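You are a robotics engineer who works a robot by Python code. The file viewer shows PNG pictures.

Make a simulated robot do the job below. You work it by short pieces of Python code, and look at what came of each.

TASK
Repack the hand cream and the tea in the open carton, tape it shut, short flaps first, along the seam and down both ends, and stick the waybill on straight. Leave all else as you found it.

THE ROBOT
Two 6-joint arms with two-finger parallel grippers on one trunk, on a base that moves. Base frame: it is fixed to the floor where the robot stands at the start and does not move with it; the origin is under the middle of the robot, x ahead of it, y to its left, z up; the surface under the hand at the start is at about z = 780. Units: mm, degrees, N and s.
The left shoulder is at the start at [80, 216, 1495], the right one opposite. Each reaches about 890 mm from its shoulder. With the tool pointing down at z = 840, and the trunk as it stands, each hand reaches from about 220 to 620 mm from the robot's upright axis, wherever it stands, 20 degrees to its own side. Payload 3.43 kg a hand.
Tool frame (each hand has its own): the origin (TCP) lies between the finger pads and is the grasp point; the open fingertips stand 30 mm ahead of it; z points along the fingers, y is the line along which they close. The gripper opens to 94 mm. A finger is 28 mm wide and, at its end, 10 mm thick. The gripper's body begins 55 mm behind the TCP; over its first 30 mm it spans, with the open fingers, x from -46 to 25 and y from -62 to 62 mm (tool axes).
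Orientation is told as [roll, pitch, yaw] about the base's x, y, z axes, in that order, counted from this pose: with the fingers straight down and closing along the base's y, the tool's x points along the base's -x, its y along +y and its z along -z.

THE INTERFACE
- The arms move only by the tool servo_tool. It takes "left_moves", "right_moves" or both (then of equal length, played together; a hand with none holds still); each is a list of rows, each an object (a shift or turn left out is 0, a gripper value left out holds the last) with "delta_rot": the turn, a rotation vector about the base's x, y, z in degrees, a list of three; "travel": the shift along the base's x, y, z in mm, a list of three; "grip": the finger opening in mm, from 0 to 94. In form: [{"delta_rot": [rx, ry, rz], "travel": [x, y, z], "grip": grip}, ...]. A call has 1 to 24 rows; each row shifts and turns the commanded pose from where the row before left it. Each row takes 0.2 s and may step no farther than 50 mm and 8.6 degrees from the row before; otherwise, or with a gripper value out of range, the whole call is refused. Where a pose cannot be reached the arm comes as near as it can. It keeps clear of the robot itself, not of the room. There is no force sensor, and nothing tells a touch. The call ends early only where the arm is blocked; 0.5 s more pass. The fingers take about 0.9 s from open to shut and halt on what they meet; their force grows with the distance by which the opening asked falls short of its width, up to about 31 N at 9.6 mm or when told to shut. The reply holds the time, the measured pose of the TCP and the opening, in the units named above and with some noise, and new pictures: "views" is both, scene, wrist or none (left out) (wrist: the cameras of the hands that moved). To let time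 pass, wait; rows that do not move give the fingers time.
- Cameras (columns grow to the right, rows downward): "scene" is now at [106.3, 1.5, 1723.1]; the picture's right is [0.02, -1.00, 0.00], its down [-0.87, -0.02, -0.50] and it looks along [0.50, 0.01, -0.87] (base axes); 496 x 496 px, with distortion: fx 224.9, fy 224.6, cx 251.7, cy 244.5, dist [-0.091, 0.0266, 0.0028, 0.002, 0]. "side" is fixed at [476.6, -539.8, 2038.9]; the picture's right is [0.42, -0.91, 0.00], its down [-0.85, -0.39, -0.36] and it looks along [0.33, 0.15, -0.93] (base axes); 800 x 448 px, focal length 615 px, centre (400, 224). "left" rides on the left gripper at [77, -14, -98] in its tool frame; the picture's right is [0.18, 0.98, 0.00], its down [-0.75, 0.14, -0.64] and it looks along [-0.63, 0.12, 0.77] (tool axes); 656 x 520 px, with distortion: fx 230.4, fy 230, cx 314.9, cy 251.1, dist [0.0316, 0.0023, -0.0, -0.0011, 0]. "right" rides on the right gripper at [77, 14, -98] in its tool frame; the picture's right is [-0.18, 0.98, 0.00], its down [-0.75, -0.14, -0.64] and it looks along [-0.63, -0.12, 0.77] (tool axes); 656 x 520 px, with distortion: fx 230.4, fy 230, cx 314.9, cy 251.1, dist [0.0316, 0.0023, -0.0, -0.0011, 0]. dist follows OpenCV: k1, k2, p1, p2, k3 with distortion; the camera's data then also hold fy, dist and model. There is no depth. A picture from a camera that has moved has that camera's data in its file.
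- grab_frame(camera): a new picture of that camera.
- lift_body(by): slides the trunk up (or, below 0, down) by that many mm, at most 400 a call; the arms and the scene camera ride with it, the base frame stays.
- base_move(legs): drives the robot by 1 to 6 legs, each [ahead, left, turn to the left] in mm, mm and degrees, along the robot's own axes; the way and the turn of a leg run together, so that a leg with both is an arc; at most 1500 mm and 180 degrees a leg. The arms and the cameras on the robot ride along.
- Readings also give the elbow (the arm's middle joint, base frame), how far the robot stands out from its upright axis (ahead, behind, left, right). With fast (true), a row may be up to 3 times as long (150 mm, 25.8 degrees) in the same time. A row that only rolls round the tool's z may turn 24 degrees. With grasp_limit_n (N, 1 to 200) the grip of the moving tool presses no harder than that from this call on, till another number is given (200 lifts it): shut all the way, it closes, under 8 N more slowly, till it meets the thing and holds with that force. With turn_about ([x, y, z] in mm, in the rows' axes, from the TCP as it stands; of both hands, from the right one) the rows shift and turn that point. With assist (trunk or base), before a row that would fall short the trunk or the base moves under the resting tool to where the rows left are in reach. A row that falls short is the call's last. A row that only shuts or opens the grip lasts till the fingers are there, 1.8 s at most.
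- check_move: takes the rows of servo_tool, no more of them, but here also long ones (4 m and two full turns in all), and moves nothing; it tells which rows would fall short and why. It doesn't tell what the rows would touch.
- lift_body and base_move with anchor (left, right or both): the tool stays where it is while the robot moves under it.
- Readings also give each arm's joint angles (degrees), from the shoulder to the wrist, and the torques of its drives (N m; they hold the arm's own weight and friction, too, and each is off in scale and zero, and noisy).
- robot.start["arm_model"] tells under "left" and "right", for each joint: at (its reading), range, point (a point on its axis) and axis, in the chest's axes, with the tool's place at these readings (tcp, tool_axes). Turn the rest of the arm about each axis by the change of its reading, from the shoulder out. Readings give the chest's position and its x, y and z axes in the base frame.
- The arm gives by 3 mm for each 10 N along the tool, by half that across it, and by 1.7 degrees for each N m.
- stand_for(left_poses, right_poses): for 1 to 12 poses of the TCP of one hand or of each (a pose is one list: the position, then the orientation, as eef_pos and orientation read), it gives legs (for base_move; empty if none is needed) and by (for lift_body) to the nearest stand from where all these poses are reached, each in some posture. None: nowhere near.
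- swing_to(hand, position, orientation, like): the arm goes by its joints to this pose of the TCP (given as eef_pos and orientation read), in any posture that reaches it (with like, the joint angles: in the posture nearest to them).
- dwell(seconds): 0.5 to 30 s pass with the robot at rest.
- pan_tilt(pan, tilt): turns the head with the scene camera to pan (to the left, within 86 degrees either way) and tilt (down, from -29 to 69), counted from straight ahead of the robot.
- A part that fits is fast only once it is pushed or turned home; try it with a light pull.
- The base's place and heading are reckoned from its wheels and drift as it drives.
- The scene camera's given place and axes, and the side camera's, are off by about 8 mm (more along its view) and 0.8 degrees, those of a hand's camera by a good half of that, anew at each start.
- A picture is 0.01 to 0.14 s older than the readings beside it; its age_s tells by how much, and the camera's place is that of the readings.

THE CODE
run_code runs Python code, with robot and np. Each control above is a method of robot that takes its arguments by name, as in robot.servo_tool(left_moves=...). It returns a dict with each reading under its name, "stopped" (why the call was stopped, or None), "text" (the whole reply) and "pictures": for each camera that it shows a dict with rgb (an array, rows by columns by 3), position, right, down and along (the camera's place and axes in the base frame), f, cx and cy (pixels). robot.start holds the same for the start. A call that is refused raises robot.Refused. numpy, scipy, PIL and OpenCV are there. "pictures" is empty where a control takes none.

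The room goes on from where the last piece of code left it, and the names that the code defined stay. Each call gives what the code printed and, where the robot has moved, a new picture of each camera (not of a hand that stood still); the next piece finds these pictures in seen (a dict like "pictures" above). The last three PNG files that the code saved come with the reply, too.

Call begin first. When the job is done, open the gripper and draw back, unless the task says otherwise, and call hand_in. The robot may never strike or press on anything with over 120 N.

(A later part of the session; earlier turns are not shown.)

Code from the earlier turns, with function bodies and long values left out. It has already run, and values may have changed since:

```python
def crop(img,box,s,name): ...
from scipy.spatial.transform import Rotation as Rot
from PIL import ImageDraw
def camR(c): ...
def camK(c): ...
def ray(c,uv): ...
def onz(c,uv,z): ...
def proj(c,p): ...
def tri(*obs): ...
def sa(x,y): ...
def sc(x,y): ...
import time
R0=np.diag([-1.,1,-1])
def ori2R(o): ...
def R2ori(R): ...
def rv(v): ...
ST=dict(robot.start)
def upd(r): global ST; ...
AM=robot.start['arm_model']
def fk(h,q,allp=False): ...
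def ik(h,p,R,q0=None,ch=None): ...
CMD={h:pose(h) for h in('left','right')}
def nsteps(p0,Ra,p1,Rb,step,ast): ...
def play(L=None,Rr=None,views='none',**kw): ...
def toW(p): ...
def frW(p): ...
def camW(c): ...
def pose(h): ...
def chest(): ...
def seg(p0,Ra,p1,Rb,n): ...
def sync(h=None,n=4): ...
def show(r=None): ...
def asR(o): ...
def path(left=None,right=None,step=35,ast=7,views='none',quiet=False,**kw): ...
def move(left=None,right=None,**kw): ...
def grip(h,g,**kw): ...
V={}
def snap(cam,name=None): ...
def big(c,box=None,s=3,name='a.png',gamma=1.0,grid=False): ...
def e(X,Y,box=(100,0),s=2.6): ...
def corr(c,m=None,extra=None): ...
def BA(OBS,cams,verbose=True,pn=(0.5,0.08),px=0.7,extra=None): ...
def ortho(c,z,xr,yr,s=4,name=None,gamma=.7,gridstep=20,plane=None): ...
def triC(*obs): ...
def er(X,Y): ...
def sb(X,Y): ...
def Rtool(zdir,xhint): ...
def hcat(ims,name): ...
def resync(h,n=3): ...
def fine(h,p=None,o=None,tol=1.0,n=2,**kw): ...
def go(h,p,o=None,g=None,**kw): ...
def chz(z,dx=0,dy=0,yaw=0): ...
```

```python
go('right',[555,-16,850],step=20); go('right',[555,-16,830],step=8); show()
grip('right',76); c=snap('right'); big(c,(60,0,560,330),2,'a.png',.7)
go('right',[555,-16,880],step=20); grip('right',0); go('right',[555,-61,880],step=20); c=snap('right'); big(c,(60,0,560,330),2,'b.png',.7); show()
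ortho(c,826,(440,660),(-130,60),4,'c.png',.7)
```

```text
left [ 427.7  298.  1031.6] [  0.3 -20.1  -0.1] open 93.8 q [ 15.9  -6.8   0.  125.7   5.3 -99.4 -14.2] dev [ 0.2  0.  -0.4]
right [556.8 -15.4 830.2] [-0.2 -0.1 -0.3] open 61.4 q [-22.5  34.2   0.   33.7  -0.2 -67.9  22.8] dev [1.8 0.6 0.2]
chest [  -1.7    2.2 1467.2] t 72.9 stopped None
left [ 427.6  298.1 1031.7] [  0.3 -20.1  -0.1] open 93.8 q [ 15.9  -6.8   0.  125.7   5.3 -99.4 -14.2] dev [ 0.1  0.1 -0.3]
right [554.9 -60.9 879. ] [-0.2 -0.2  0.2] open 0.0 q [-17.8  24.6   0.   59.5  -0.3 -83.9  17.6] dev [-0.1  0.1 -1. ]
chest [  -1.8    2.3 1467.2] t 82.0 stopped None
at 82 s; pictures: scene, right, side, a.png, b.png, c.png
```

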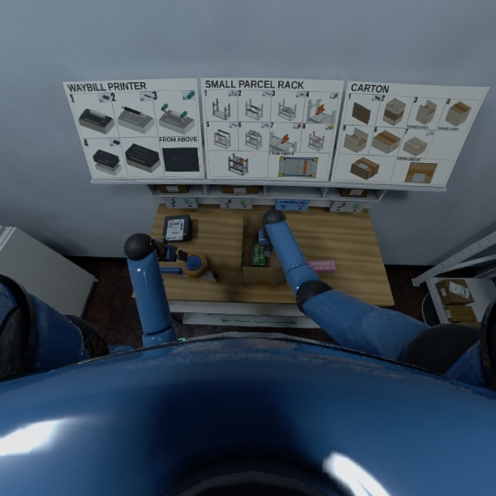

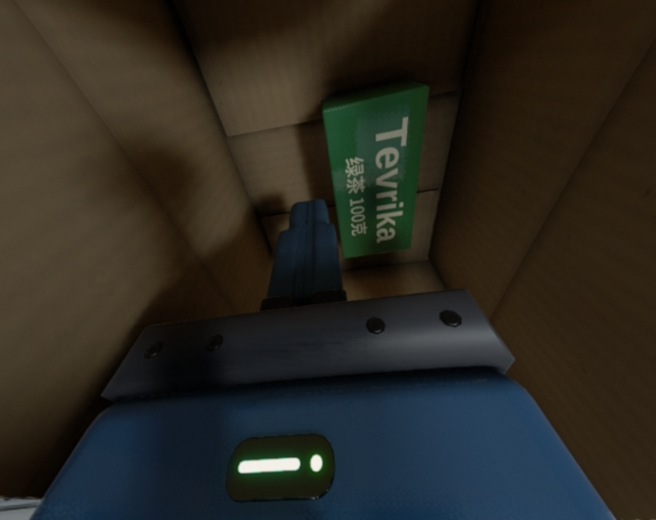

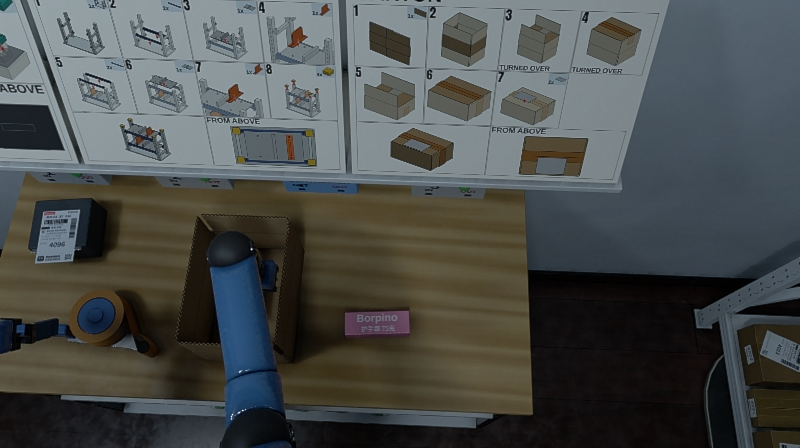

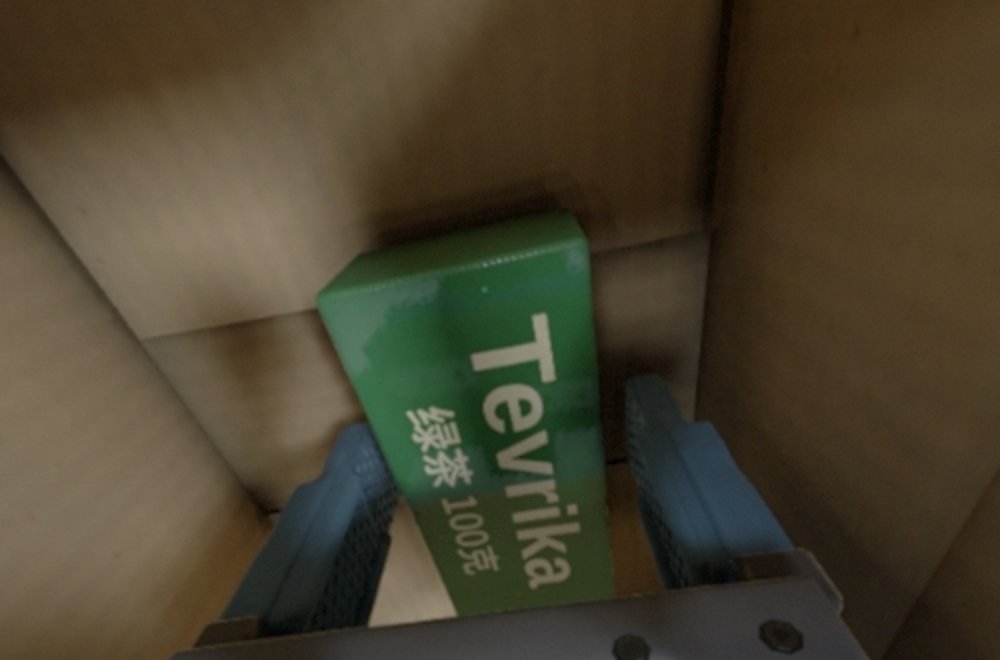

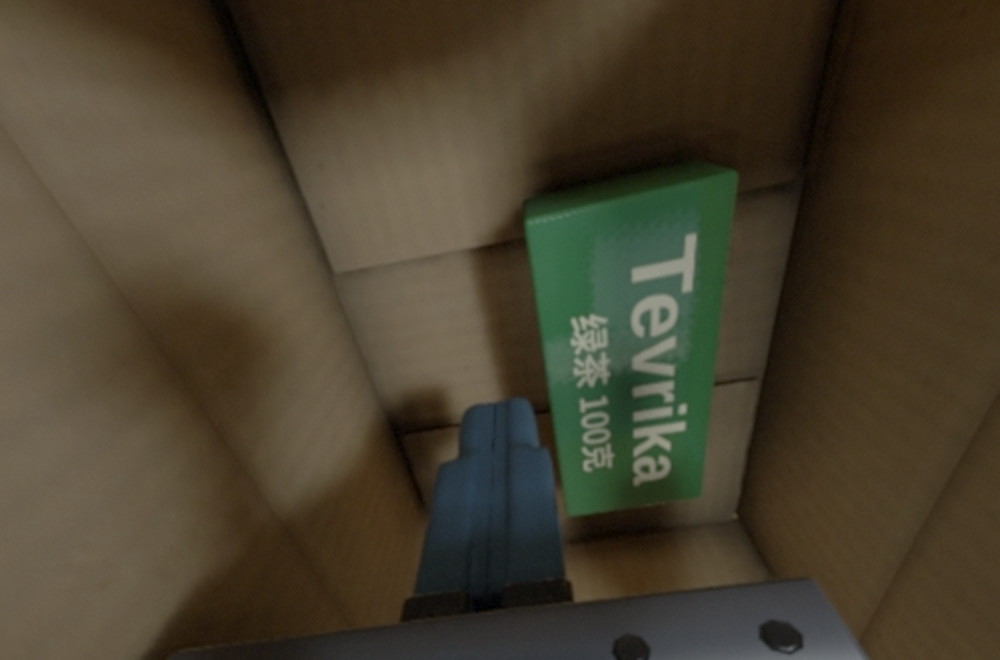

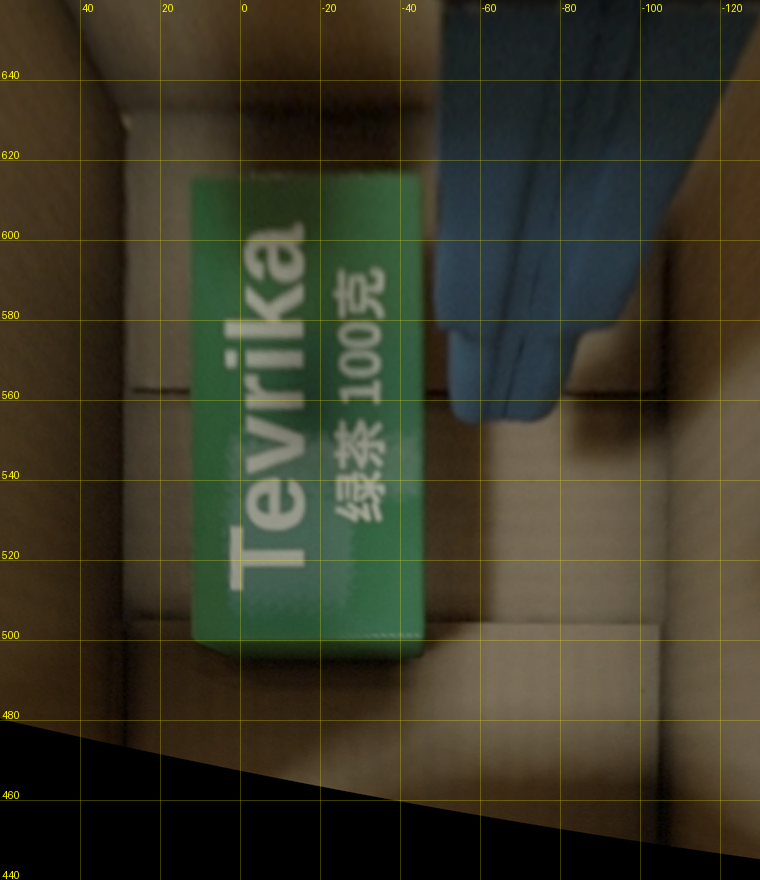

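```python
go('right',[558,-61,831],step=15); move(right=([558,-29,831],),step=6); move(right=([558,-40,831],),step=10)
go('right',[555,-40,900],step=20); c=snap('right'); ortho(c,826,(440,660),(-130,60),3,'c.png',.7)
path(right=[([555,-40,1020],),([540,-291,1020],[0,0,30],70),([507,-291.6,900],[0,0,93.7])])
go('right',[507,-291.6,870]); c=snap('right'); ortho(c,817,(420,600),(-390,-190),4,'a.png',1); show()
```

```text
right err [-1.9  0.5  2.7] 0.2
left [ 427.6  298.  1031.7] [  0.3 -20.1  -0.1] open 93.8 q [ 15.9  -6.8   0.  125.7   5.3 -99.4 -14.2] dev [ 0.1 -0.  -0.3]
right [ 506.3 -291.2  870.1] [-0.1  0.2 93.8] open 70.4 q [  10.2   13.1    0.    74.7   -0.2  -87.6 -104.1] dev [-0.7  0.4  0.1]
chest [  -1.7    2.1 1467.2] t 95.3 stopped None
at 95 s; pictures: scene, right, side, c.png, a.png
```

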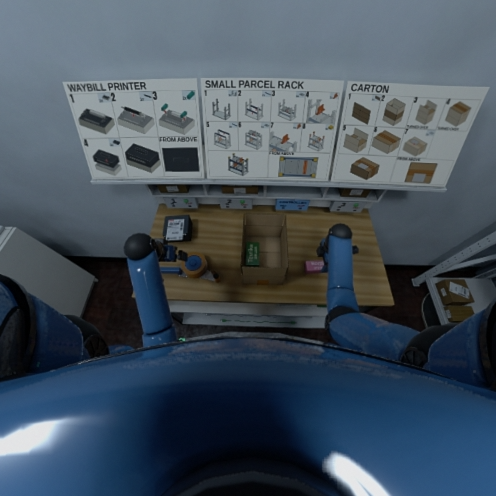

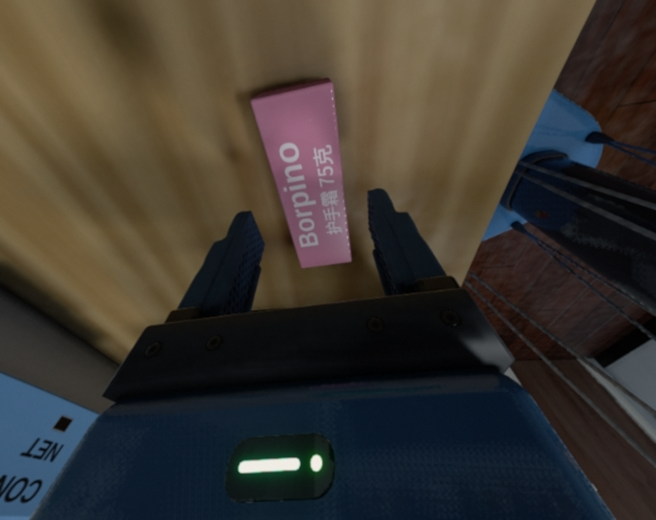

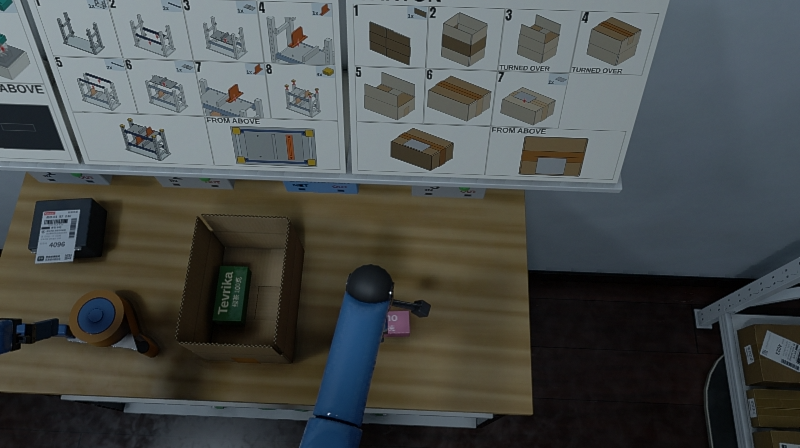

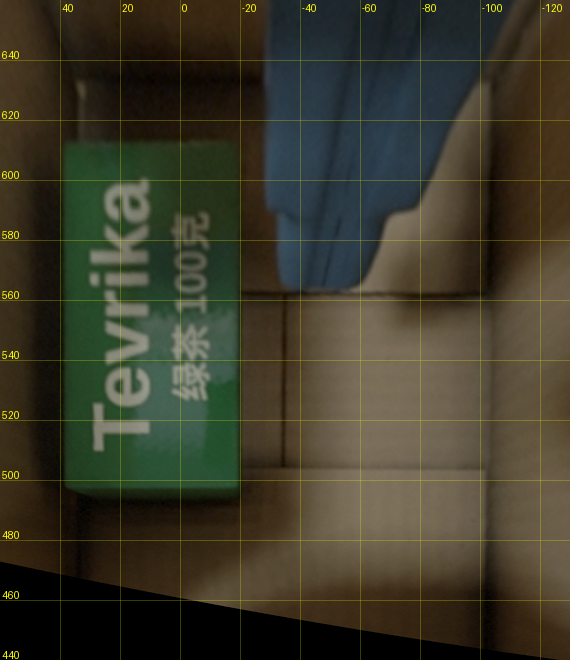

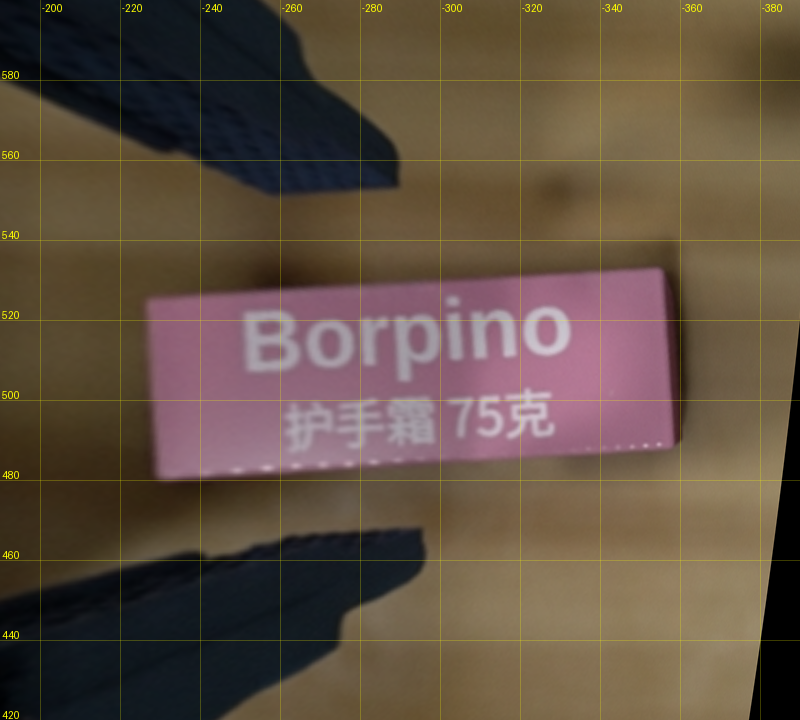

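```python
go('right',[507,-292,823],step=15); grip('right',0,grasp_limit_n=15); show()
path(right=[([507,-292,900],),([545,-292,1022],[0,0,40]),([553,-61,1022],[0,0,0])],step=30)
fine('right'); go('right',[553,-61,870],step=20); c=snap('right'); big(c,(60,0,560,330),2,'a.png',.7); show()
```

```text
left [ 427.6  298.1 1031.7] [  0.3 -20.1  -0.1] open 93.8 q [ 15.9  -6.8   0.  125.7   5.3 -99.4 -14.2] dev [ 0.   0.1 -0.3]
right [ 507.  -294.5  824. ] [ 0.   0.2 93.8] open 45.3 q [  10.6   15.1    0.    63.6   -0.2  -78.7 -104.5] dev [-0.  -2.5  1. ]
chest [   0.4    3.  1467.9] t 99.2 stopped None
right err [ 1.7 -0.8  2.4] 0.4
left [ 427.8  298.1 1031.6] [  0.3 -20.1  -0.1] open 93.8 q [ 15.9  -6.8   0.  125.7   5.3 -99.4 -14.2] dev [ 0.3  0.1 -0.4]
right [553.1 -61.2 869.7] [-0.3 -0.2 -0.3] open 45.0 q [-17.9  24.9   0.   57.3  -0.4 -82.2  18.2] dev [ 0.1 -0.2 -0.3]
chest [   0.8    3.  1467.9] t 107.4 stopped None
at 107 s; pictures: scene, right, side, a.png
```

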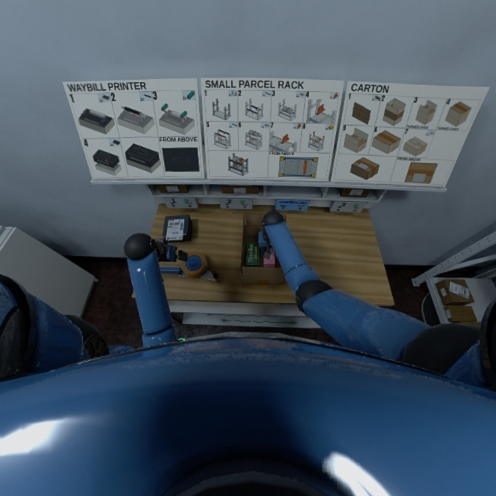

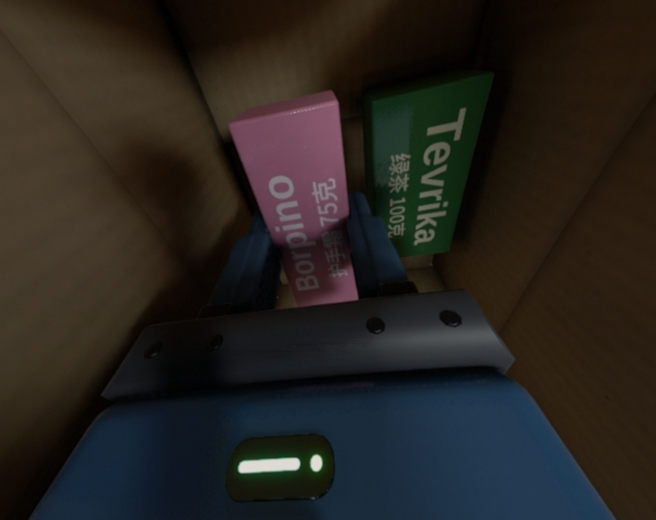

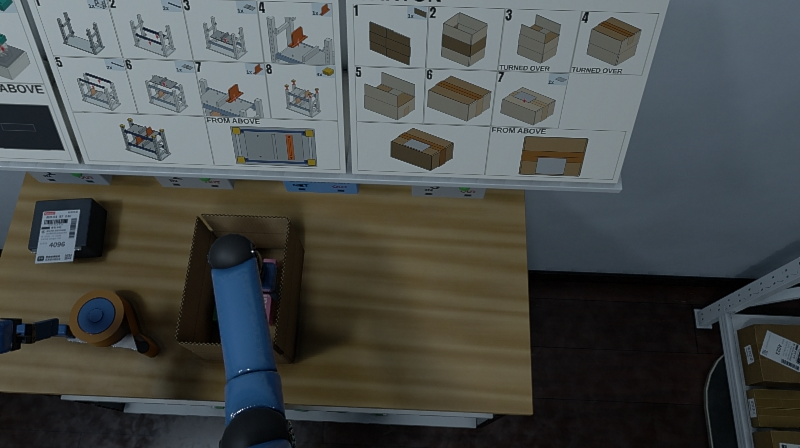

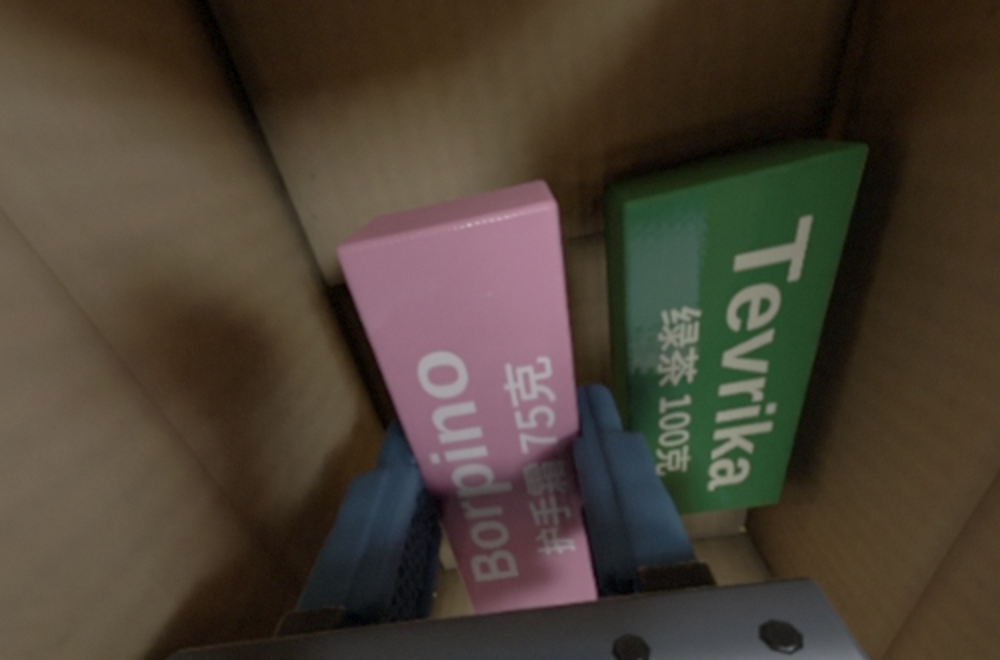

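```python
go('right',[553,-60,833],step=10); grip('right',57); show()
go('right',[553,-58,900],step=15); path(right=[([553,-45,1020],),([480,-45,1040],[0,-15,0])]); c=snap('right'); big(c,(60,0,560,330),2,'a.png',.7); show()
```

```text
left [ 427.6  298.1 1031.7] [  0.3 -20.1  -0.1] open 93.8 q [ 15.9  -6.8   0.  125.7   5.3 -99.4 -14.2] dev [ 0.   0.1 -0.3]
right [553.6 -61.4 835.4] [ 0.2 -0.1 -0.2] open 57.1 q [-17.7  28.    0.   45.5   0.1 -73.3  17.8] dev [ 0.6 -1.4  2.4]
chest [   0.5    2.9 1467.9] t 110.6 stopped None
left [ 428.   298.2 1031.5] [  0.3 -20.1  -0.1] open 93.8 q [ 15.9  -6.8   0.  125.7   5.3 -99.4 -14.2] dev [ 0.5  0.1 -0.5]
right [ 480.6  -43.6 1040.8] [  0.  -14.9   0. ] open 57.1 q [ -26.     8.8    0.   110.5   -6.9 -105.7   23.4] dev [0.6 1.4 0.8]
chest [  -0.2    3.1 1467.2] t 114.9 stopped None
at 115 s; pictures: scene, right, side, a.png
```

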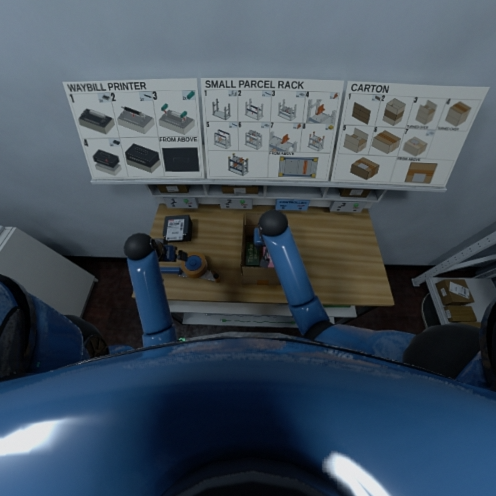

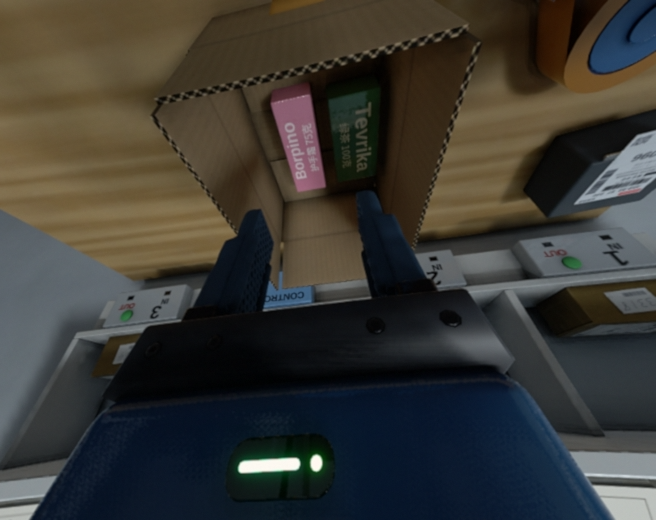

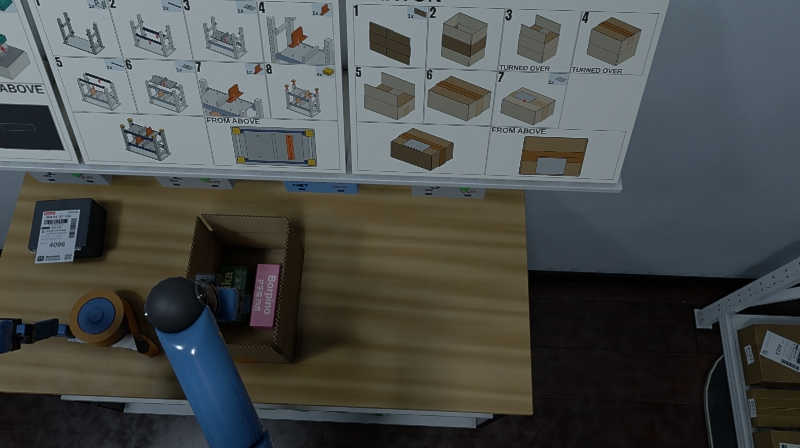

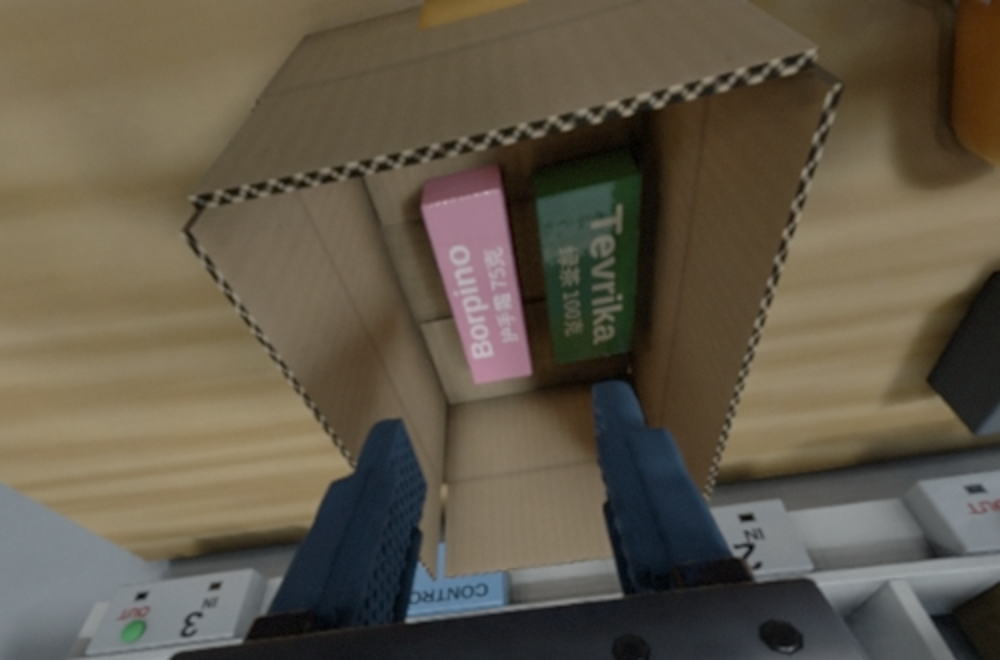

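```python
def tipcorners(R,g=0,hw=13):
    return np.array([R@np.array([sx*hw,sy*(g/2+9),30]) for sx in(-1,1) for sy in(-1,1)])
def flap_tcp(H,inw,al,r,R,off=2,g=0):
    a=np.radians(al); inw=np.array(inw,float); Z=np.array([0,0,1.])
    d=np.sin(a)*inw+np.cos(a)*Z; n=-np.cos(a)*inw+np.sin(a)*Z
    tipc=30*R[:,2]; m=(tipcorners(R,g)-tipc)@n
    return np.array(H,float)+r*d+(off-m.min())*n-tipc
Rf=ori2R([0,-25,0]); H=[427,-36,884]
p0=flap_tcp(H,[1,0,0],0,62,Rf,14); print(p0)
path(right=[([375,-36,1040],Rf,0),(p0,Rf)])
fine('right')
path(right=[(flap_tcp(H,[1,0,0],a,62,Rf),Rf) for a in range(0,46,5)],step=10)
snap('side','S3'); c=snap('right'); big(c,(60,0,560,330),2,'a.png',.7); show()
```

```text
[388.5 -36.  973.2]
left [ 427.6  298.1 1031.7] [  0.3 -20.1  -0.1] open 93.8 q [ 15.9  -6.8   0.  125.7   5.3 -99.4 -14.2] dev [ 0.   0.1 -0.3]
right [454.5 -35.1 959.7] [  0.  -24.8   0.1] open 0.0 q [-31.6  -2.4   0.  106.7 -12.8 -82.9  30.7] dev [0.9 0.9 0.1]
chest [   0.1    2.6 1468.1] t 120.5 stopped None
at 121 s; pictures: scene, right, side, a.png
```

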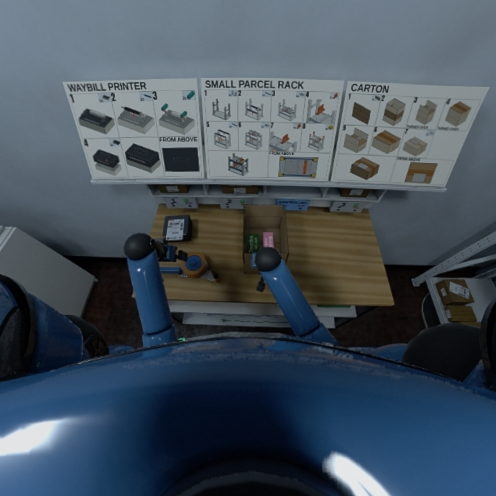

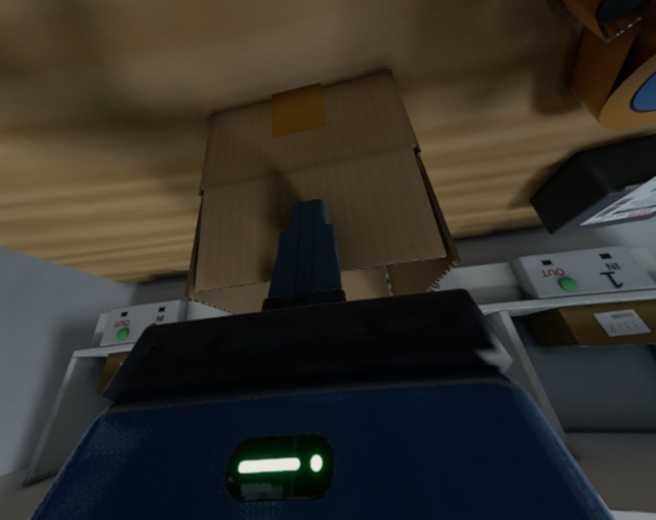

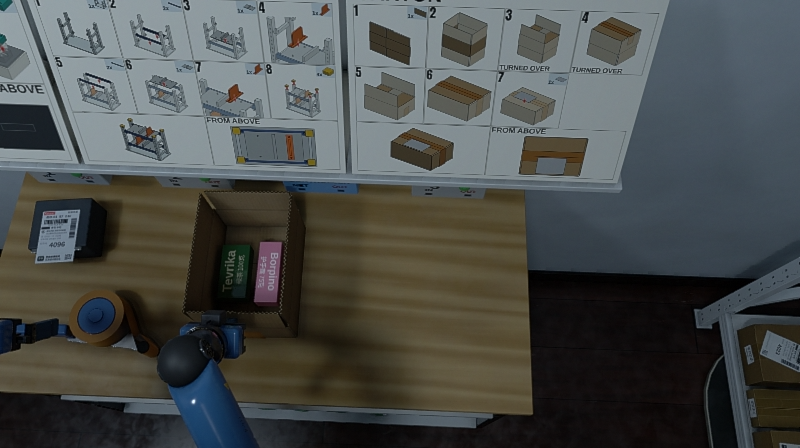

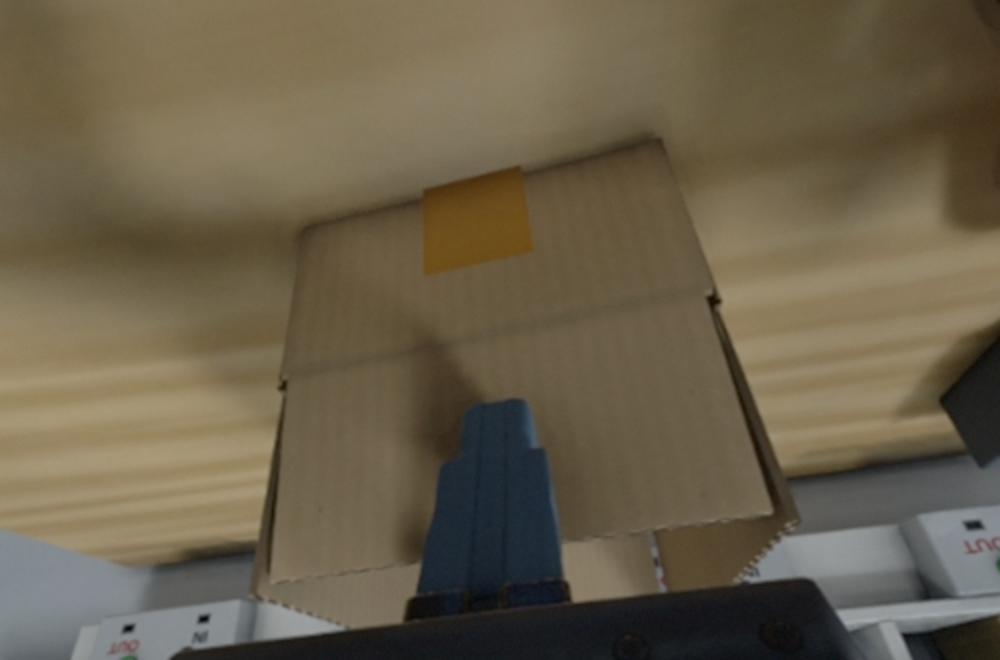

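```python
path(right=[([420,-36,975],),([400,-100,1040],)])
# fast analytic IK
def build_arm(h):
    m=AM[h]; q0=np.zeros(7); tcp,Rt,pts=fk(h,q0,True); return tcp,Rt,pts
for h in('left','right'):
    print(h,build_arm(h))
def axes0(h):
    m=AM[h];R=np.eye(3);out=[]
    for i in range(7):
        a=np.array(m['axis'][i]); 
        if i==2: out.append(a*0);continue
        a=a/np.linalg.norm(a); out.append(R@a); R=R@rv(a*(0-m['at'][i]))
    return np.round(out,3).tolist()
print(axes0('left'));print(axes0('right'))
```

```text
left (array([  79.8,  215.7, -884.8]), array([[-1.,  0.,  0.],
       [ 0.,  1., -0.],
       [-0., -0., -1.]]), [array([ 79.7, 215.6, 102.1]), array([ 79.7, 215.6,   0.2]), array([  79.7,  215.7, -108.5]), array([ 116.7,  215.6, -362.2]), array([  79.7,  215.6, -463.8]), array([  79.8,  215.7, -679.8]), array([  79.8,  215.7, -749.8])])
right (array([  79.8, -215.7, -884.8]), array([[-1., -0.,  0.],
       [-0.,  1., -0.],
       [-0., -0., -1.]]), [array([  79.7, -215.6,  102.1]), array([  79.7, -215.6,    0.2]), array([  79.7, -215.6, -108.5]), array([ 116.8, -215.6, -362.2]), array([  79.8, -215.6, -463.9]), array([  79.8, -215.7, -679.8]), array([  79.8, -215.7, -749.8])])
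[[-0.0, 0.0, 1.0], [0.0, -1.0, 0.0], [0.0, 0.0, 0.0], [0.0, -1.0, 0.0], [-0.0, 0.0, 1.0], [-0.0, -1.0, -0.0], [-0.0, 0.0, 1.0]]
[[0.0, 0.0, -1.0], [0.0, -1.0, -0.0], [0.0, 0.0, 0.0], [0.0, -1.0, -0.0], [0.0, -0.0, -1.0], [0.0, -1.0, 0.0], [0.0, -0.0, -1.0]]
at 122 s; pictures: scene, right, side
```

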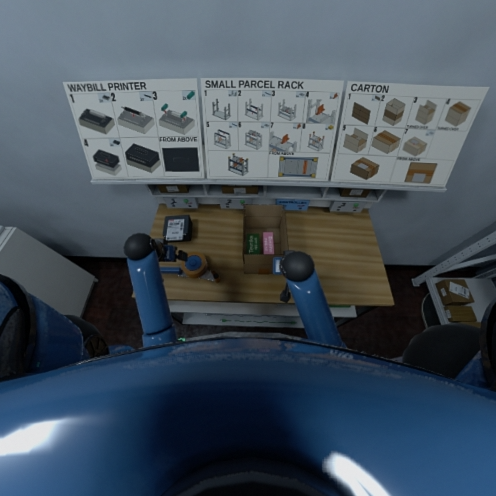

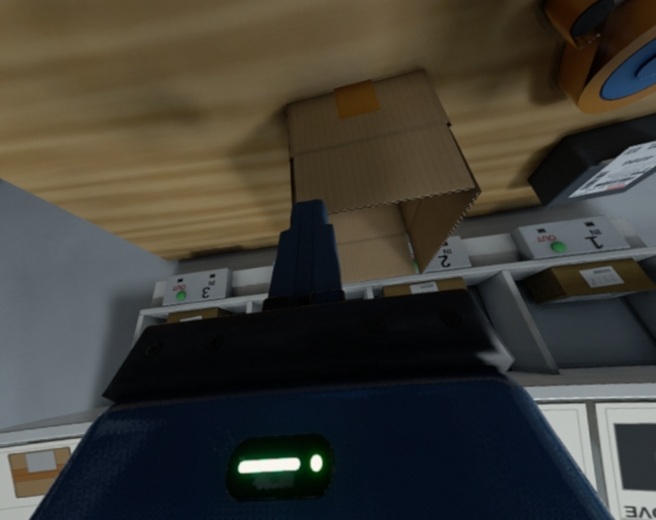

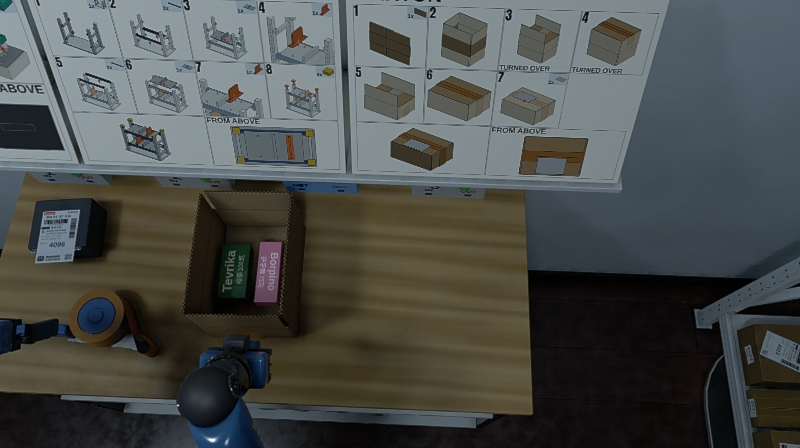

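```python
def Rz(a): a=np.radians(a);c,s=np.cos(a),np.sin(a);return np.array([[c,-s,0],[s,c,0],[0,0,1.]])
def Ry(a): a=np.radians(a);c,s=np.cos(a),np.sin(a);return np.array([[c,0,s],[0,1,0],[-s,0,c]])
L1=np.hypot(37,362.3);L2=np.hypot(37,317.6);a1=np.degrees(np.arctan2(37,362.3));a2=np.degrees(np.arctan2(37,317.6))
RG=np.array(AM['left']['range'])
def aik(h,p,R,ch=None,flip=False):
    cp,cR=ch if ch is not None else chest(); sg=1 if h=='left' else -1
    pl=cR.T@(np.array(p)-cp); Rl=cR.T@R; S=np.array([79.7,sg*215.6,0]); Wp=pl-205*Rl[:,2]; d=Wp-S
    az=np.degrees(np.arctan2(d[1],d[0])); r=np.hypot(d[0],d[1]); D=np.linalg.norm(d)
    ce=(D*D-L1*L1-L2*L2)/(2*L1*L2); over=max(0,D-(L1+L2)); el=np.degrees(np.arccos(np.clip(ce,-1,1)))
    j4=el+a1+a2; g=np.degrees(np.arctan2(r,-d[2])); be=np.degrees(np.arctan2(L2*np.sin(np.radians(el)),L1+L2*np.cos(np.radians(el))))
    j2=g-be-a1
    M=(Rz(az)@Ry(-j2-j4)).T@Rl@R0
    b=np.degrees(np.arccos(np.clip(M[2,2],-1,1)))
    al=np.degrees(np.arctan2(M[1,2],M[0,2])); ga=np.degrees(np.arctan2(M[2,1],-M[2,0]))
    if flip: al+=180;ga+=180;b=-b
    w=lambda x:(x+180)%360-180
    q=np.array([sg*az,j2,0,j4,sg*w(al),-b,sg*w(ga)])
    E=S+Rz(az)@Ry(-j2)@np.array([37,0,-362.3])
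    mg=np.minimum(q-RG[:,0],RG[:,1]-q); mg[2]=99; mg[3]=min(mg[3],j4-25)-over
    return q,mg.min(),[cR@x+cp for x in(S,E,Wp)]
for h in('left','right'): print(aik(h,*pose(h))[:2],ST[h+'_joint angles'])
def line(a,b,n): return np.linspace(a,b,n)
def arm_sph(h,p,R,pts,g=20):
    S,E,Wp=pts; out=[np.c_[line(S,E,6),np.full(6,62)],np.c_[line(E,Wp,10),np.linspace(52,42,10)]]
    loc=[[0,0,-170,32],[0,0,-130,38]]+[[0,y,-82,32] for y in(-30,0,30)]+[[-28,0,-75,22],[77,-14 if h=='left' else 14,-105,22],[50,0,-115,14]]
    loc+=[[0,s*(g/2+7),z,14] for s in(-1,1) for z in(-40,-12,16)]
    loc=np.array(loc,float); out.append(np.c_[p+loc[:,:3]@R.T,loc[:,3]]); return np.vstack(out)
GUNS=np.array([[0,0,c,13] for c in(-15,15)]+[[106.5,59.5,0,58]]+[[a,31,0,18] for a in range(165,300,25)]+[[a,20,c,17] for a in(25,55,85,150) for c in(-14,14)],float)
def gunframe(s,th):
    Z=np.array([0,0,1.]);t=np.radians(th);a=np.cos(t)*s+np.sin(t)*Z;b=-np.sin(t)*s+np.cos(t)*Z
    return np.c_[a,b,np.cross(a,b)]
def gun_sph(ro,G): return np.c_[ro+GUNS[:,:3]@G.T,GUNS[:,3]]
def grip_in_gun(tau,ag=190,xs=1,cg=-5):
    t=np.radians(tau); z=np.array([-np.sin(t),0,np.cos(t)]); x=xs*np.array([np.cos(t),0,np.sin(t)])
    return np.array([ag,31,cg]),np.c_[x,np.cross(z,x),z]
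def clr(A,B): return (np.linalg.norm(A[:,None,:3]-B[None,:,:3],axis=2)-A[:,3:4]-B[None,:,3]).min()
ZT=890;HL=123
KEY=[(-HL-12,835,95,1),(-HL-12,890,90,1),(-HL,902,90,1),(-HL+90,902,90,1),(0,902,65,2),(HL,902,35,2),(HL+12,820,30,2),(HL+12,820,60,2)]
def evalcfg(psi,cx,cy,zc,tau,xs,lean,haz,hs,verbose=False):
    ch=(np.array([0,0,zc]),np.eye(3)); s=np.array([np.cos(np.radians(psi)),np.sin(np.radians(psi)),0]); lf=np.array([-s[1],s[0],0]); c=np.array([cx,cy,0.])
    gp,gR=grip_in_gun(tau,xs=xs); 
    hd=Rz(haz)@lf; zt=np.sin(np.radians(lean))*hd-np.cos(np.radians(lean))*np.array([0,0,1.]); Rh=Rtool(zt,-hd)
    jm=99;cm=999;tm=999
    H={}
    for ph,(u,v) in {1:(hs,0),2:(hs-40,-62)}.items():
        p=c+u*s+v*lf+[0,0,ZT+8]-30*zt; q,m,pts=aik('right',p,Rh,ch); jm=min(jm,m); H[ph]=arm_sph('right',p,Rh,pts)
        if verbose: print('H',p,q,m)
    for u,z,th,ph in KEY:
        ro=c+u*s+[0,0,z];G=gunframe(s,th);p=ro+G@gp;R=G@gR;q,m,pts=aik('left',p,R,ch);jm=min(jm,m)
        A=arm_sph('left',p,R,pts);Gs=gun_sph(ro,G);k=min(clr(A,H[ph]),clr(Gs,H[ph][:-6]));cm=min(cm,k)
        t=(np.linalg.norm(np.vstack([A[9:],Gs])[:,:2],axis=1)-np.vstack([A[9:],Gs])[:,3]).min();tm=min(tm,t)
        if verbose: print(u,z,th,p,q,round(m),round(k),round(t))
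    return jm,cm,tm
rng=np.random.default_rng(0);res=[];t=time.time()
while time.time()-t<60:
    x=(rng.uniform(20,95),rng.uniform(400,640),rng.uniform(-100,300),rng.uniform(1200,1500),rng.choice([0,30]),rng.choice([-1,1]),rng.uniform(15,50),rng.uniform(-60,20),rng.uniform(30,90))
    r=evalcfg(*x);res.append((min(r[0]*2,r[1],r[2]-130),)+x+r)
res=np.array(res);print(len(res))
for tau in(0,30):
    rr=res[res[:,5]==tau];print(rr[np.argsort(-rr[:,0])[:15]])
```

```text
(array([ 15.9,  -7.1,   0. , 125.8,   5.2, -99.3, -14.2]), np.float64(15.739157822366238)) [15.9, -6.8, 0.0, 125.7, 5.4, -99.4, -14.2]
(array([-26.1, -11.7,   0. , 130.5, -10.6, -96.1,  22.8]), np.float64(16.533330967092184)) [-25.7, -11.6, 0.0, 130.5, -10.4, -96.0, 22.3]
6706
[[  14.    45.6  421.   173.3 1397.3    0.    -1.    33.5    7.9   46.8    7.    20.2  148.6]
 [  13.3   47.7  414.   136.6 1397.4    0.    -1.    42.3   -3.4   33.9    8.2   13.3  155.4]
 [   5.4   52.9  412.2  204.1 1403.8    0.    -1.    43.1  -31.    55.     9.9    7.6  135.4]
 [   4.4   49.2  484.8  178.5 1330.     0.     1.    47.6  -20.4   81.1    2.2   14.5  174.5]
 [   2.2   53.5  429.4  236.2 1349.6    0.     1.    36.2  -22.4   70.7    1.1    9.6  142.4]
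 [   0.9   29.2  413.     1.7 1411.     0.     1.    46.6  -13.8   60.2    0.4    1.7  137.2]
 [   0.9   50.5  403.5  206.2 1398.     0.    -1.    48.5  -20.    39.7    8.4   17.9  130.9]
 [  -0.6   49.2  469.2  136.2 1370.     0.     1.    41.7   -9.3   35.4    8.4   -0.6  174.2]
 [  -0.8   25.4  426.9   56.8 1327.     0.     1.    38.5  -22.4   60.8   -0.4   12.4  170.7]
 [  -1.7   29.1  411.7   24.3 1408.4    0.     1.    41.5  -13.6   46.3   -0.9    9.2  149.4]
 [  -2.4   33.9  420.   147.7 1334.2    0.    -1.    37.6  -45.4   89.3   -1.2    4.3  145.6]
 [  -3.6   34.3  414.4  136.4 1362.3    0.     1.    27.1  -45.7   50.6    3.2   -3.6  160.5]
 [  -4.    28.9  460.7   83.4 1313.4    0.    -1.    40.1  -27.9   34.3   -0.4   -4.   176.8]
 [  -5.7   43.1  454.1  222.1 1307.4    0.     1.    30.7    8.6   56.5   -2.9   18.2  131.3]
 [  -6.    31.3  402.    81.2 1327.     0.    -1.    43.8  -49.8   66.9   -3.    -5.   149.2]]
[[ -17.1   43.4  416.5   74.2 1389.3   30.     1.    41.2  -29.8   46.5   -5.8  -17.1  127.8]
 [ -21.7   64.5  420.5  185.4 1346.2   30.    -1.    47.8  -23.7   63.9  -10.8  -21.2  150.3]
 [ -22.5   52.2  407.1  155.6 1366.5   30.    -1.    38.7   -5.6   79.4  -11.2  -11.8  144.3]
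 [ -25.    43.4  438.6  120.9 1336.1   30.    -1.    46.   -46.2   55.4  -12.5  -20.4  166.1]
 [ -27.5   36.7  484.4   73.2 1218.6   30.    -1.    49.8  -15.8   71.9  -13.8  -24.9  170.6]
 [ -28.7   55.6  464.9  205.  1327.4   30.     1.    29.8   -5.5   49.5  -14.3  -23.6  180.9]
 [ -28.7   47.8  438.1  105.1 1329.1   30.     1.    40.3   -9.4   81.7  -11.   -28.7  148.3]
 [ -29.7   42.6  420.7  128.4 1337.2   30.    -1.    24.2  -14.5   72.3  -14.9  -24.9  163.3]
 [ -29.7   37.   457.6   48.7 1238.3   30.    -1.    43.6  -39.    33.5  -14.2  -29.7  154.8]
 [ -30.4   38.6  407.6    6.7 1399.9   30.    -1.    34.3  -13.7   37.5    1.9  -30.4  103.8]
 [ -30.5   53.3  423.3  156.2 1349.4   30.     1.    41.3  -47.4   32.9  -12.1  -30.5  154.8]
 [ -30.8   29.1  416.2   55.1 1316.2   30.     1.    35.6    3.2   39.7  -15.4   -6.6  158.6]
 [ -31.    50.1  465.4  123.  1367.9   30.     1.    31.4  -19.4   62.8  -15.5  -30.6  165. ]
 [ -31.2   46.5  481.7  152.9 1256.8   30.    -1.    42.2   -7.9   41.8  -15.6  -21.7  179.7]
 [ -31.3   47.4  481.9  105.7 1337.4   30.    -1.    47.4  -34.9   55.9  -15.6  -28.6  167.3]]
at 122 s; pictures: none, as the robot has not moved
```

```python
import os; print(os.cpu_count())
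def envclr(A):
    x,z,r=A[:,0],A[:,2],A[:,3]
    d1=np.hypot(np.maximum(672-x,0),np.maximum(1105-z,0))-r-np.minimum(np.maximum(x-672,0),np.maximum(z-1105,0))
    d2=750-x-r
    return min(d1.min(),d2.min())
def ev2(x,gh='left',tau=0,xs=1,verbose=False,seam1=True):
    eta,bx,by,zc,psi,cx,lean,haz,hroll,hs,lean2,haz2,hs2,hv2,thA,thT,thB=x
    oh='right' if gh=='left' else 'left'
    ch=(np.array([bx,by,zc]),Rz(eta)); s=np.array([np.cos(np.radians(psi)),np.sin(np.radians(psi)),0]); lf=np.array([-s[1],s[0],0]); c=np.array([cx,-36,0.])
    gp,gR=grip_in_gun(tau,xs=xs); jm=99;cm=999;tm=999;em=999;H={}
    hv2=np.sign(hv2)*(55+abs(hv2))
    for ph,(u,v,le,az) in {1:(hs,0,lean,haz),2:(hs2,hv2,lean2,haz2)}.items():
        if not seam1 and ph==1: u,v,le,az=hs2,hv2,lean2,haz2
        hd=Rz(az)@lf; zt=np.sin(np.radians(le))*hd-np.cos(np.radians(le))*np.array([0,0,1.]); Rh=Rtool(zt,-hd)@Rz(hroll)
        p=c+u*s+v*lf+[0,0,ZT+8]-30*zt; q,m,pts=aik(oh,p,Rh,ch); jm=min(jm,m); H[ph]=arm_sph(oh,p,Rh,pts,0); em=min(em,envclr(H[ph]))
        if verbose: print('H',p,R2ori(Rh),q,round(m))
    K=[(-HL-12,835,thA,1),(-HL-12,890,thA,1),(-HL,902,thT,1),(-HL+70,902,thT,1),(-HL+70,902,thT,2),(30,902,(thT+thB)/2,2),(HL,902,thB+10,2),(HL+12,820,thB,2),(HL+12,820,60,2)]
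    for u,z,th,ph in K:
        ro=c+u*s+[0,0,z];G=gunframe(s,th);p=ro+G@gp;R=G@gR;q,m,pts=aik(gh,p,R,ch);jm=min(jm,m)
        A=arm_sph(gh,p,R,pts);Gs=gun_sph(ro,G);k=min(clr(A[3:],H[ph][3:]),clr(Gs,H[ph][:-6]),clr(Gs,H[ph][-6:])+15);cm=min(cm,k)
        B=np.vstack([A[9:],Gs]);t=(np.linalg.norm(B[:,:2]-[bx,by],axis=1)-B[:,3]).min();tm=min(tm,t);en=envclr(B);em=min(em,en)
        if verbose: print(u,z,round(th),p,q,'j',round(m),'arm',round(k),'trunk',round(t),'env',round(en))
    edge=cx-HL*abs(s[0])-86*abs(s[1])-344
    return min(jm*3,cm,tm-130,em,edge+50),jm,cm,tm,em,edge
from scipy.optimize import differential_evolution
BND=[(-10,40),(-60,50),(-450,200),(1150,1505),(20,110),(440,640),(0,65),(-180,180),(-180,180),(0,105),(0,65),(-180,180),(-105,105),(-18,18),(85,110),(70,115),(15,35)]
OPT={}
def opt(key,bnd,tmax=40,**kw):
    t=time.time()
    s=differential_evolution(lambda x:-ev2(x,**kw)[0],bnd,popsize=3,maxiter=1000,seed=1,polish=False,tol=0,callback=lambda *a,**k: time.time()-t>tmax)
    OPT[key]=s.x; print(key,s.nfev,s.x,np.round(ev2(s.x,**kw),1))
opt('L0',BND,45,xs=-1); opt('L1',BND,45,xs=1)
```

```text
2
L0 4386 [   4.5  -47.3   -0.6 1420.1   75.6  538.    15.7   50.1  -19.3   46.1   48.6  -70.7  -93.7  -16.    90.5   94.4   28.8] [ 10.8   4.5  10.8 164.3  28.8  80.2]
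L1 4029 [   3.9  -40.3  135.9 1395.2   73.3  507.8   36.9   68.4   -5.2   76.    39.8  -49.2  -78.4   -9.6   89.9   89.1   25. ] [  0.1   0.    4.9 161.6  16.1  46. ]
at 122 s; pictures: none, as the robot has not moved
```

```python
ev2(OPT['L0'],xs=-1,verbose=True)
def localopt(x0,bnd,tmax=30,sig=.06,**kw):
    b=np.array(bnd,float);w=b[:,1]-b[:,0];t=time.time();rng=np.random.default_rng(int(t))
    def sc(x):
        r=ev2(x,**kw); v=np.array([r[1]*3,r[2],r[3]-130,r[4],r[5]+50]); return -8*np.log(np.exp(-v/8).sum())
    x=np.clip(np.array(x0,float),b[:,0],b[:,1]);f=sc(x)
    while time.time()-t<tmax:
        y=np.clip(x+w*sig*rng.choice([.2,.5,1,2])*rng.normal(size=len(x))*(rng.random(len(x))<.35),b[:,0],b[:,1]);g=sc(y)
        if g>=f:x,f=y,g
    print(x,np.round(ev2(x,**kw),1)); return x
OPT['L0b']=localopt(OPT['L0'],BND,50,xs=-1); ev2(OPT['L0b'],xs=-1,verbose=True)
```

```text
H [556.1  13.4 926.9] [  -5.3  -14.8 -124.2] [-20.3  50.3   0.   29.5  -3.  -95.2 149.8] 5
H [ 585.5 -166.8  917.8] [-20.6 -45.1 122.8] [  15.9   40.1    0.    35.8   46.1  -92.4 -130.6] 11
-135 835 91 [ 491.6 -197.2 1024.7] [-57.4  17.9   0.   67.6 -95.7 -38.7  96.8] j 43 arm 87 trunk 166 env 158
-135 890 91 [ 491.6 -197.2 1079.7] [-57.4  16.9   0.   79.  -82.7 -38.9  80.1] j 50 arm 45 trunk 164 env 149
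-123 902 94 [ 491.4 -197.9 1089.1] [-57.5  16.9   0.   80.6 -80.7 -39.2  73.7] j 50 arm 38 trunk 164 env 148
-53 902 94 [ 508.7 -130.1 1089.1] [-50.   10.3   0.   89.7 -73.9 -32.5  66.8] j 57 arm 22 trunk 172 env 130
-53 902 94 [ 508.7 -130.1 1089.1] [-50.   10.3   0.   89.7 -73.9 -32.5  66.8] j 57 arm 11 trunk 172 env 130
30 902 62 [ 556.3   55.4 1083.9] [-23.    0.8   0.  100.4 -20.2 -11.9  48.2] j 47 arm 124 trunk 219 env 81
123 902 39 [ 595.6  209.  1045.3] [  1.4   4.4   0.   89.3  80.1 -20.6 -28.2] j 58 arm 220 trunk 285 env 34
135 820 29 [604.3 242.8 938.8] [  6.1  11.2   0.   60.9 123.5 -30.4 -66.3] j 36 arm 247 trunk 320 env 101
135 820 60 [ 583.6  162.  1000. ] [ -5.7   3.    0.   82.8 107.4 -13.8 -77.9] j 57 arm 195 trunk 263 env 55
[   6.3  -47.9   -9.7 1431.9   74.7  531.5   14.7   58.6   -5.8   51.9   49.6  -67.  -105.   -15.1   88.2   95.7   35. ] [ 20.7   8.9  20.7 155.6  41.4  72.1]
H [550.7  19.3 927. ] [  -1.5  -14.7 -130.7] [-20.5  47.    0.   33.9  -4.2 -95.  157.9] 9
H [ 574.5 -178.4  917.4] [ -6.7 -49.3 106.6] [  18.6   39.5    0.    33.9   45.8  -93.8 -121.3] 9
-135 835 88 [ 484.5 -189.1 1025.9] [-57.6  15.8   0.   68.7 -97.5 -36.4 101.1] j 44 arm 79 trunk 159 env 164
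-135 890 88 [ 484.5 -189.1 1080.9] [-57.6  14.6   0.   80.3 -83.3 -36.3  83.5] j 49 arm 36 trunk 157 env 155
-123 902 96 [ 481.2 -201.2 1088. ] [-58.9  15.8   0.   79.9 -82.6 -37.7  75. ] j 48 arm 33 trunk 156 env 158
-53 902 96 [ 499.6 -133.7 1088. ] [-51.2   9.4   0.   88.6 -76.3 -30.6  68.5] j 56 arm 21 trunk 166 env 139
-53 902 96 [ 499.6 -133.7 1088. ] [-51.2   9.4   0.   88.6 -76.3 -30.6  68.5] j 56 arm 21 trunk 166 env 139
30 902 65 [ 548.    43.6 1087.6] [-25.    0.9   0.   98.9 -19.4 -10.3  43.7] j 48 arm 128 trunk 215 env 90
123 902 45 [ 588.7  192.4 1058.3] [ -1.4   4.5   0.   89.4  79.6 -20.6 -33.9] j 58 arm 232 trunk 280 env 42
135 820 35 [598.5 228.5 954.4] [  3.7  11.2   0.   61.6 122.1 -30.2 -71. ] j 37 arm 254 trunk 316 env 86
135 820 60 [ 580.2  161.3 1000. ] [ -6.    4.2   0.   79.2 112.5 -16.9 -83.4] j 52 arm 206 trunk 267 env 58
at 122 s; pictures: none, as the robot has not moved
```

```python
CL,CWd=123,86.5; ZTab=782.5; ZH=886
def cart_lines(cx,cy,psi,fl=(0,0,0,0),top=None):
    Rm=Rz(psi); c=np.array([cx,cy,0]); T=lambda u,v,z: c+Rm@np.array([u,v,0])+[0,0,z]
    Ls=[];zh=top or ZH
    for z in(ZTab,zh):
        q=[T(-CL,-CWd,z),T(CL,-CWd,z),T(CL,CWd,z),T(-CL,CWd,z)]; Ls+=[(q[i],q[(i+1)%4]) for i in range(4)]
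    for u in(-CL,CL):
        for v in(-CWd,CWd): Ls.append((T(u,v,ZTab),T(u,v,zh)))
    if fl is not None:
        for sg,al in zip((-1,1),fl[:2]):
            if al is None: continue
            a=np.radians(al);u0=sg*(CL-2);u1=u0-sg*82*np.sin(a);z1=ZH-1+82*np.cos(a)
            Ls+=[(T(u0,-82,ZH),T(u1,-82,z1)),(T(u1,-82,z1),T(u1,82,z1)),(T(u1,82,z1),T(u0,82,ZH))]
        for sg,al in zip((-1,1),fl[2:]):
            if al is None: continue
            a=np.radians(al);v0=sg*(CWd-2);v1=v0-sg*84*np.sin(a);z1=ZH+2+84*np.cos(a)
            Ls+=[(T(-120,v0,ZH+2),T(-120,v1,z1)),(T(-120,v1,z1),T(120,v1,z1)),(T(120,v1,z1),T(120,v0,ZH+2))]
    return Ls
def overlay(c,Ls,box,s=4,name='a.png',gamma=.75,col=(0,255,255,150)):
    im=big(c,box,s,None,gamma,True); d=ImageDraw.Draw(im,'RGBA'); cc=corr(c)
    for a,b in Ls:
        pts=line(a,b,8)
        if ((pts-cc['position'])@cc['along']).min()<5: continue
        uv=proj(cc,pts); d.line([((u+.5-box[0])*s,(v+.5-box[1])*s) for u,v in uv],fill=col)
    if name: im.save(name)
    return im
c=snap('side'); overlay(c,cart_lines(549+47,-35.5,0.3),(130,170,370,380))
```

```text
at 122 s; pictures: a.png
```

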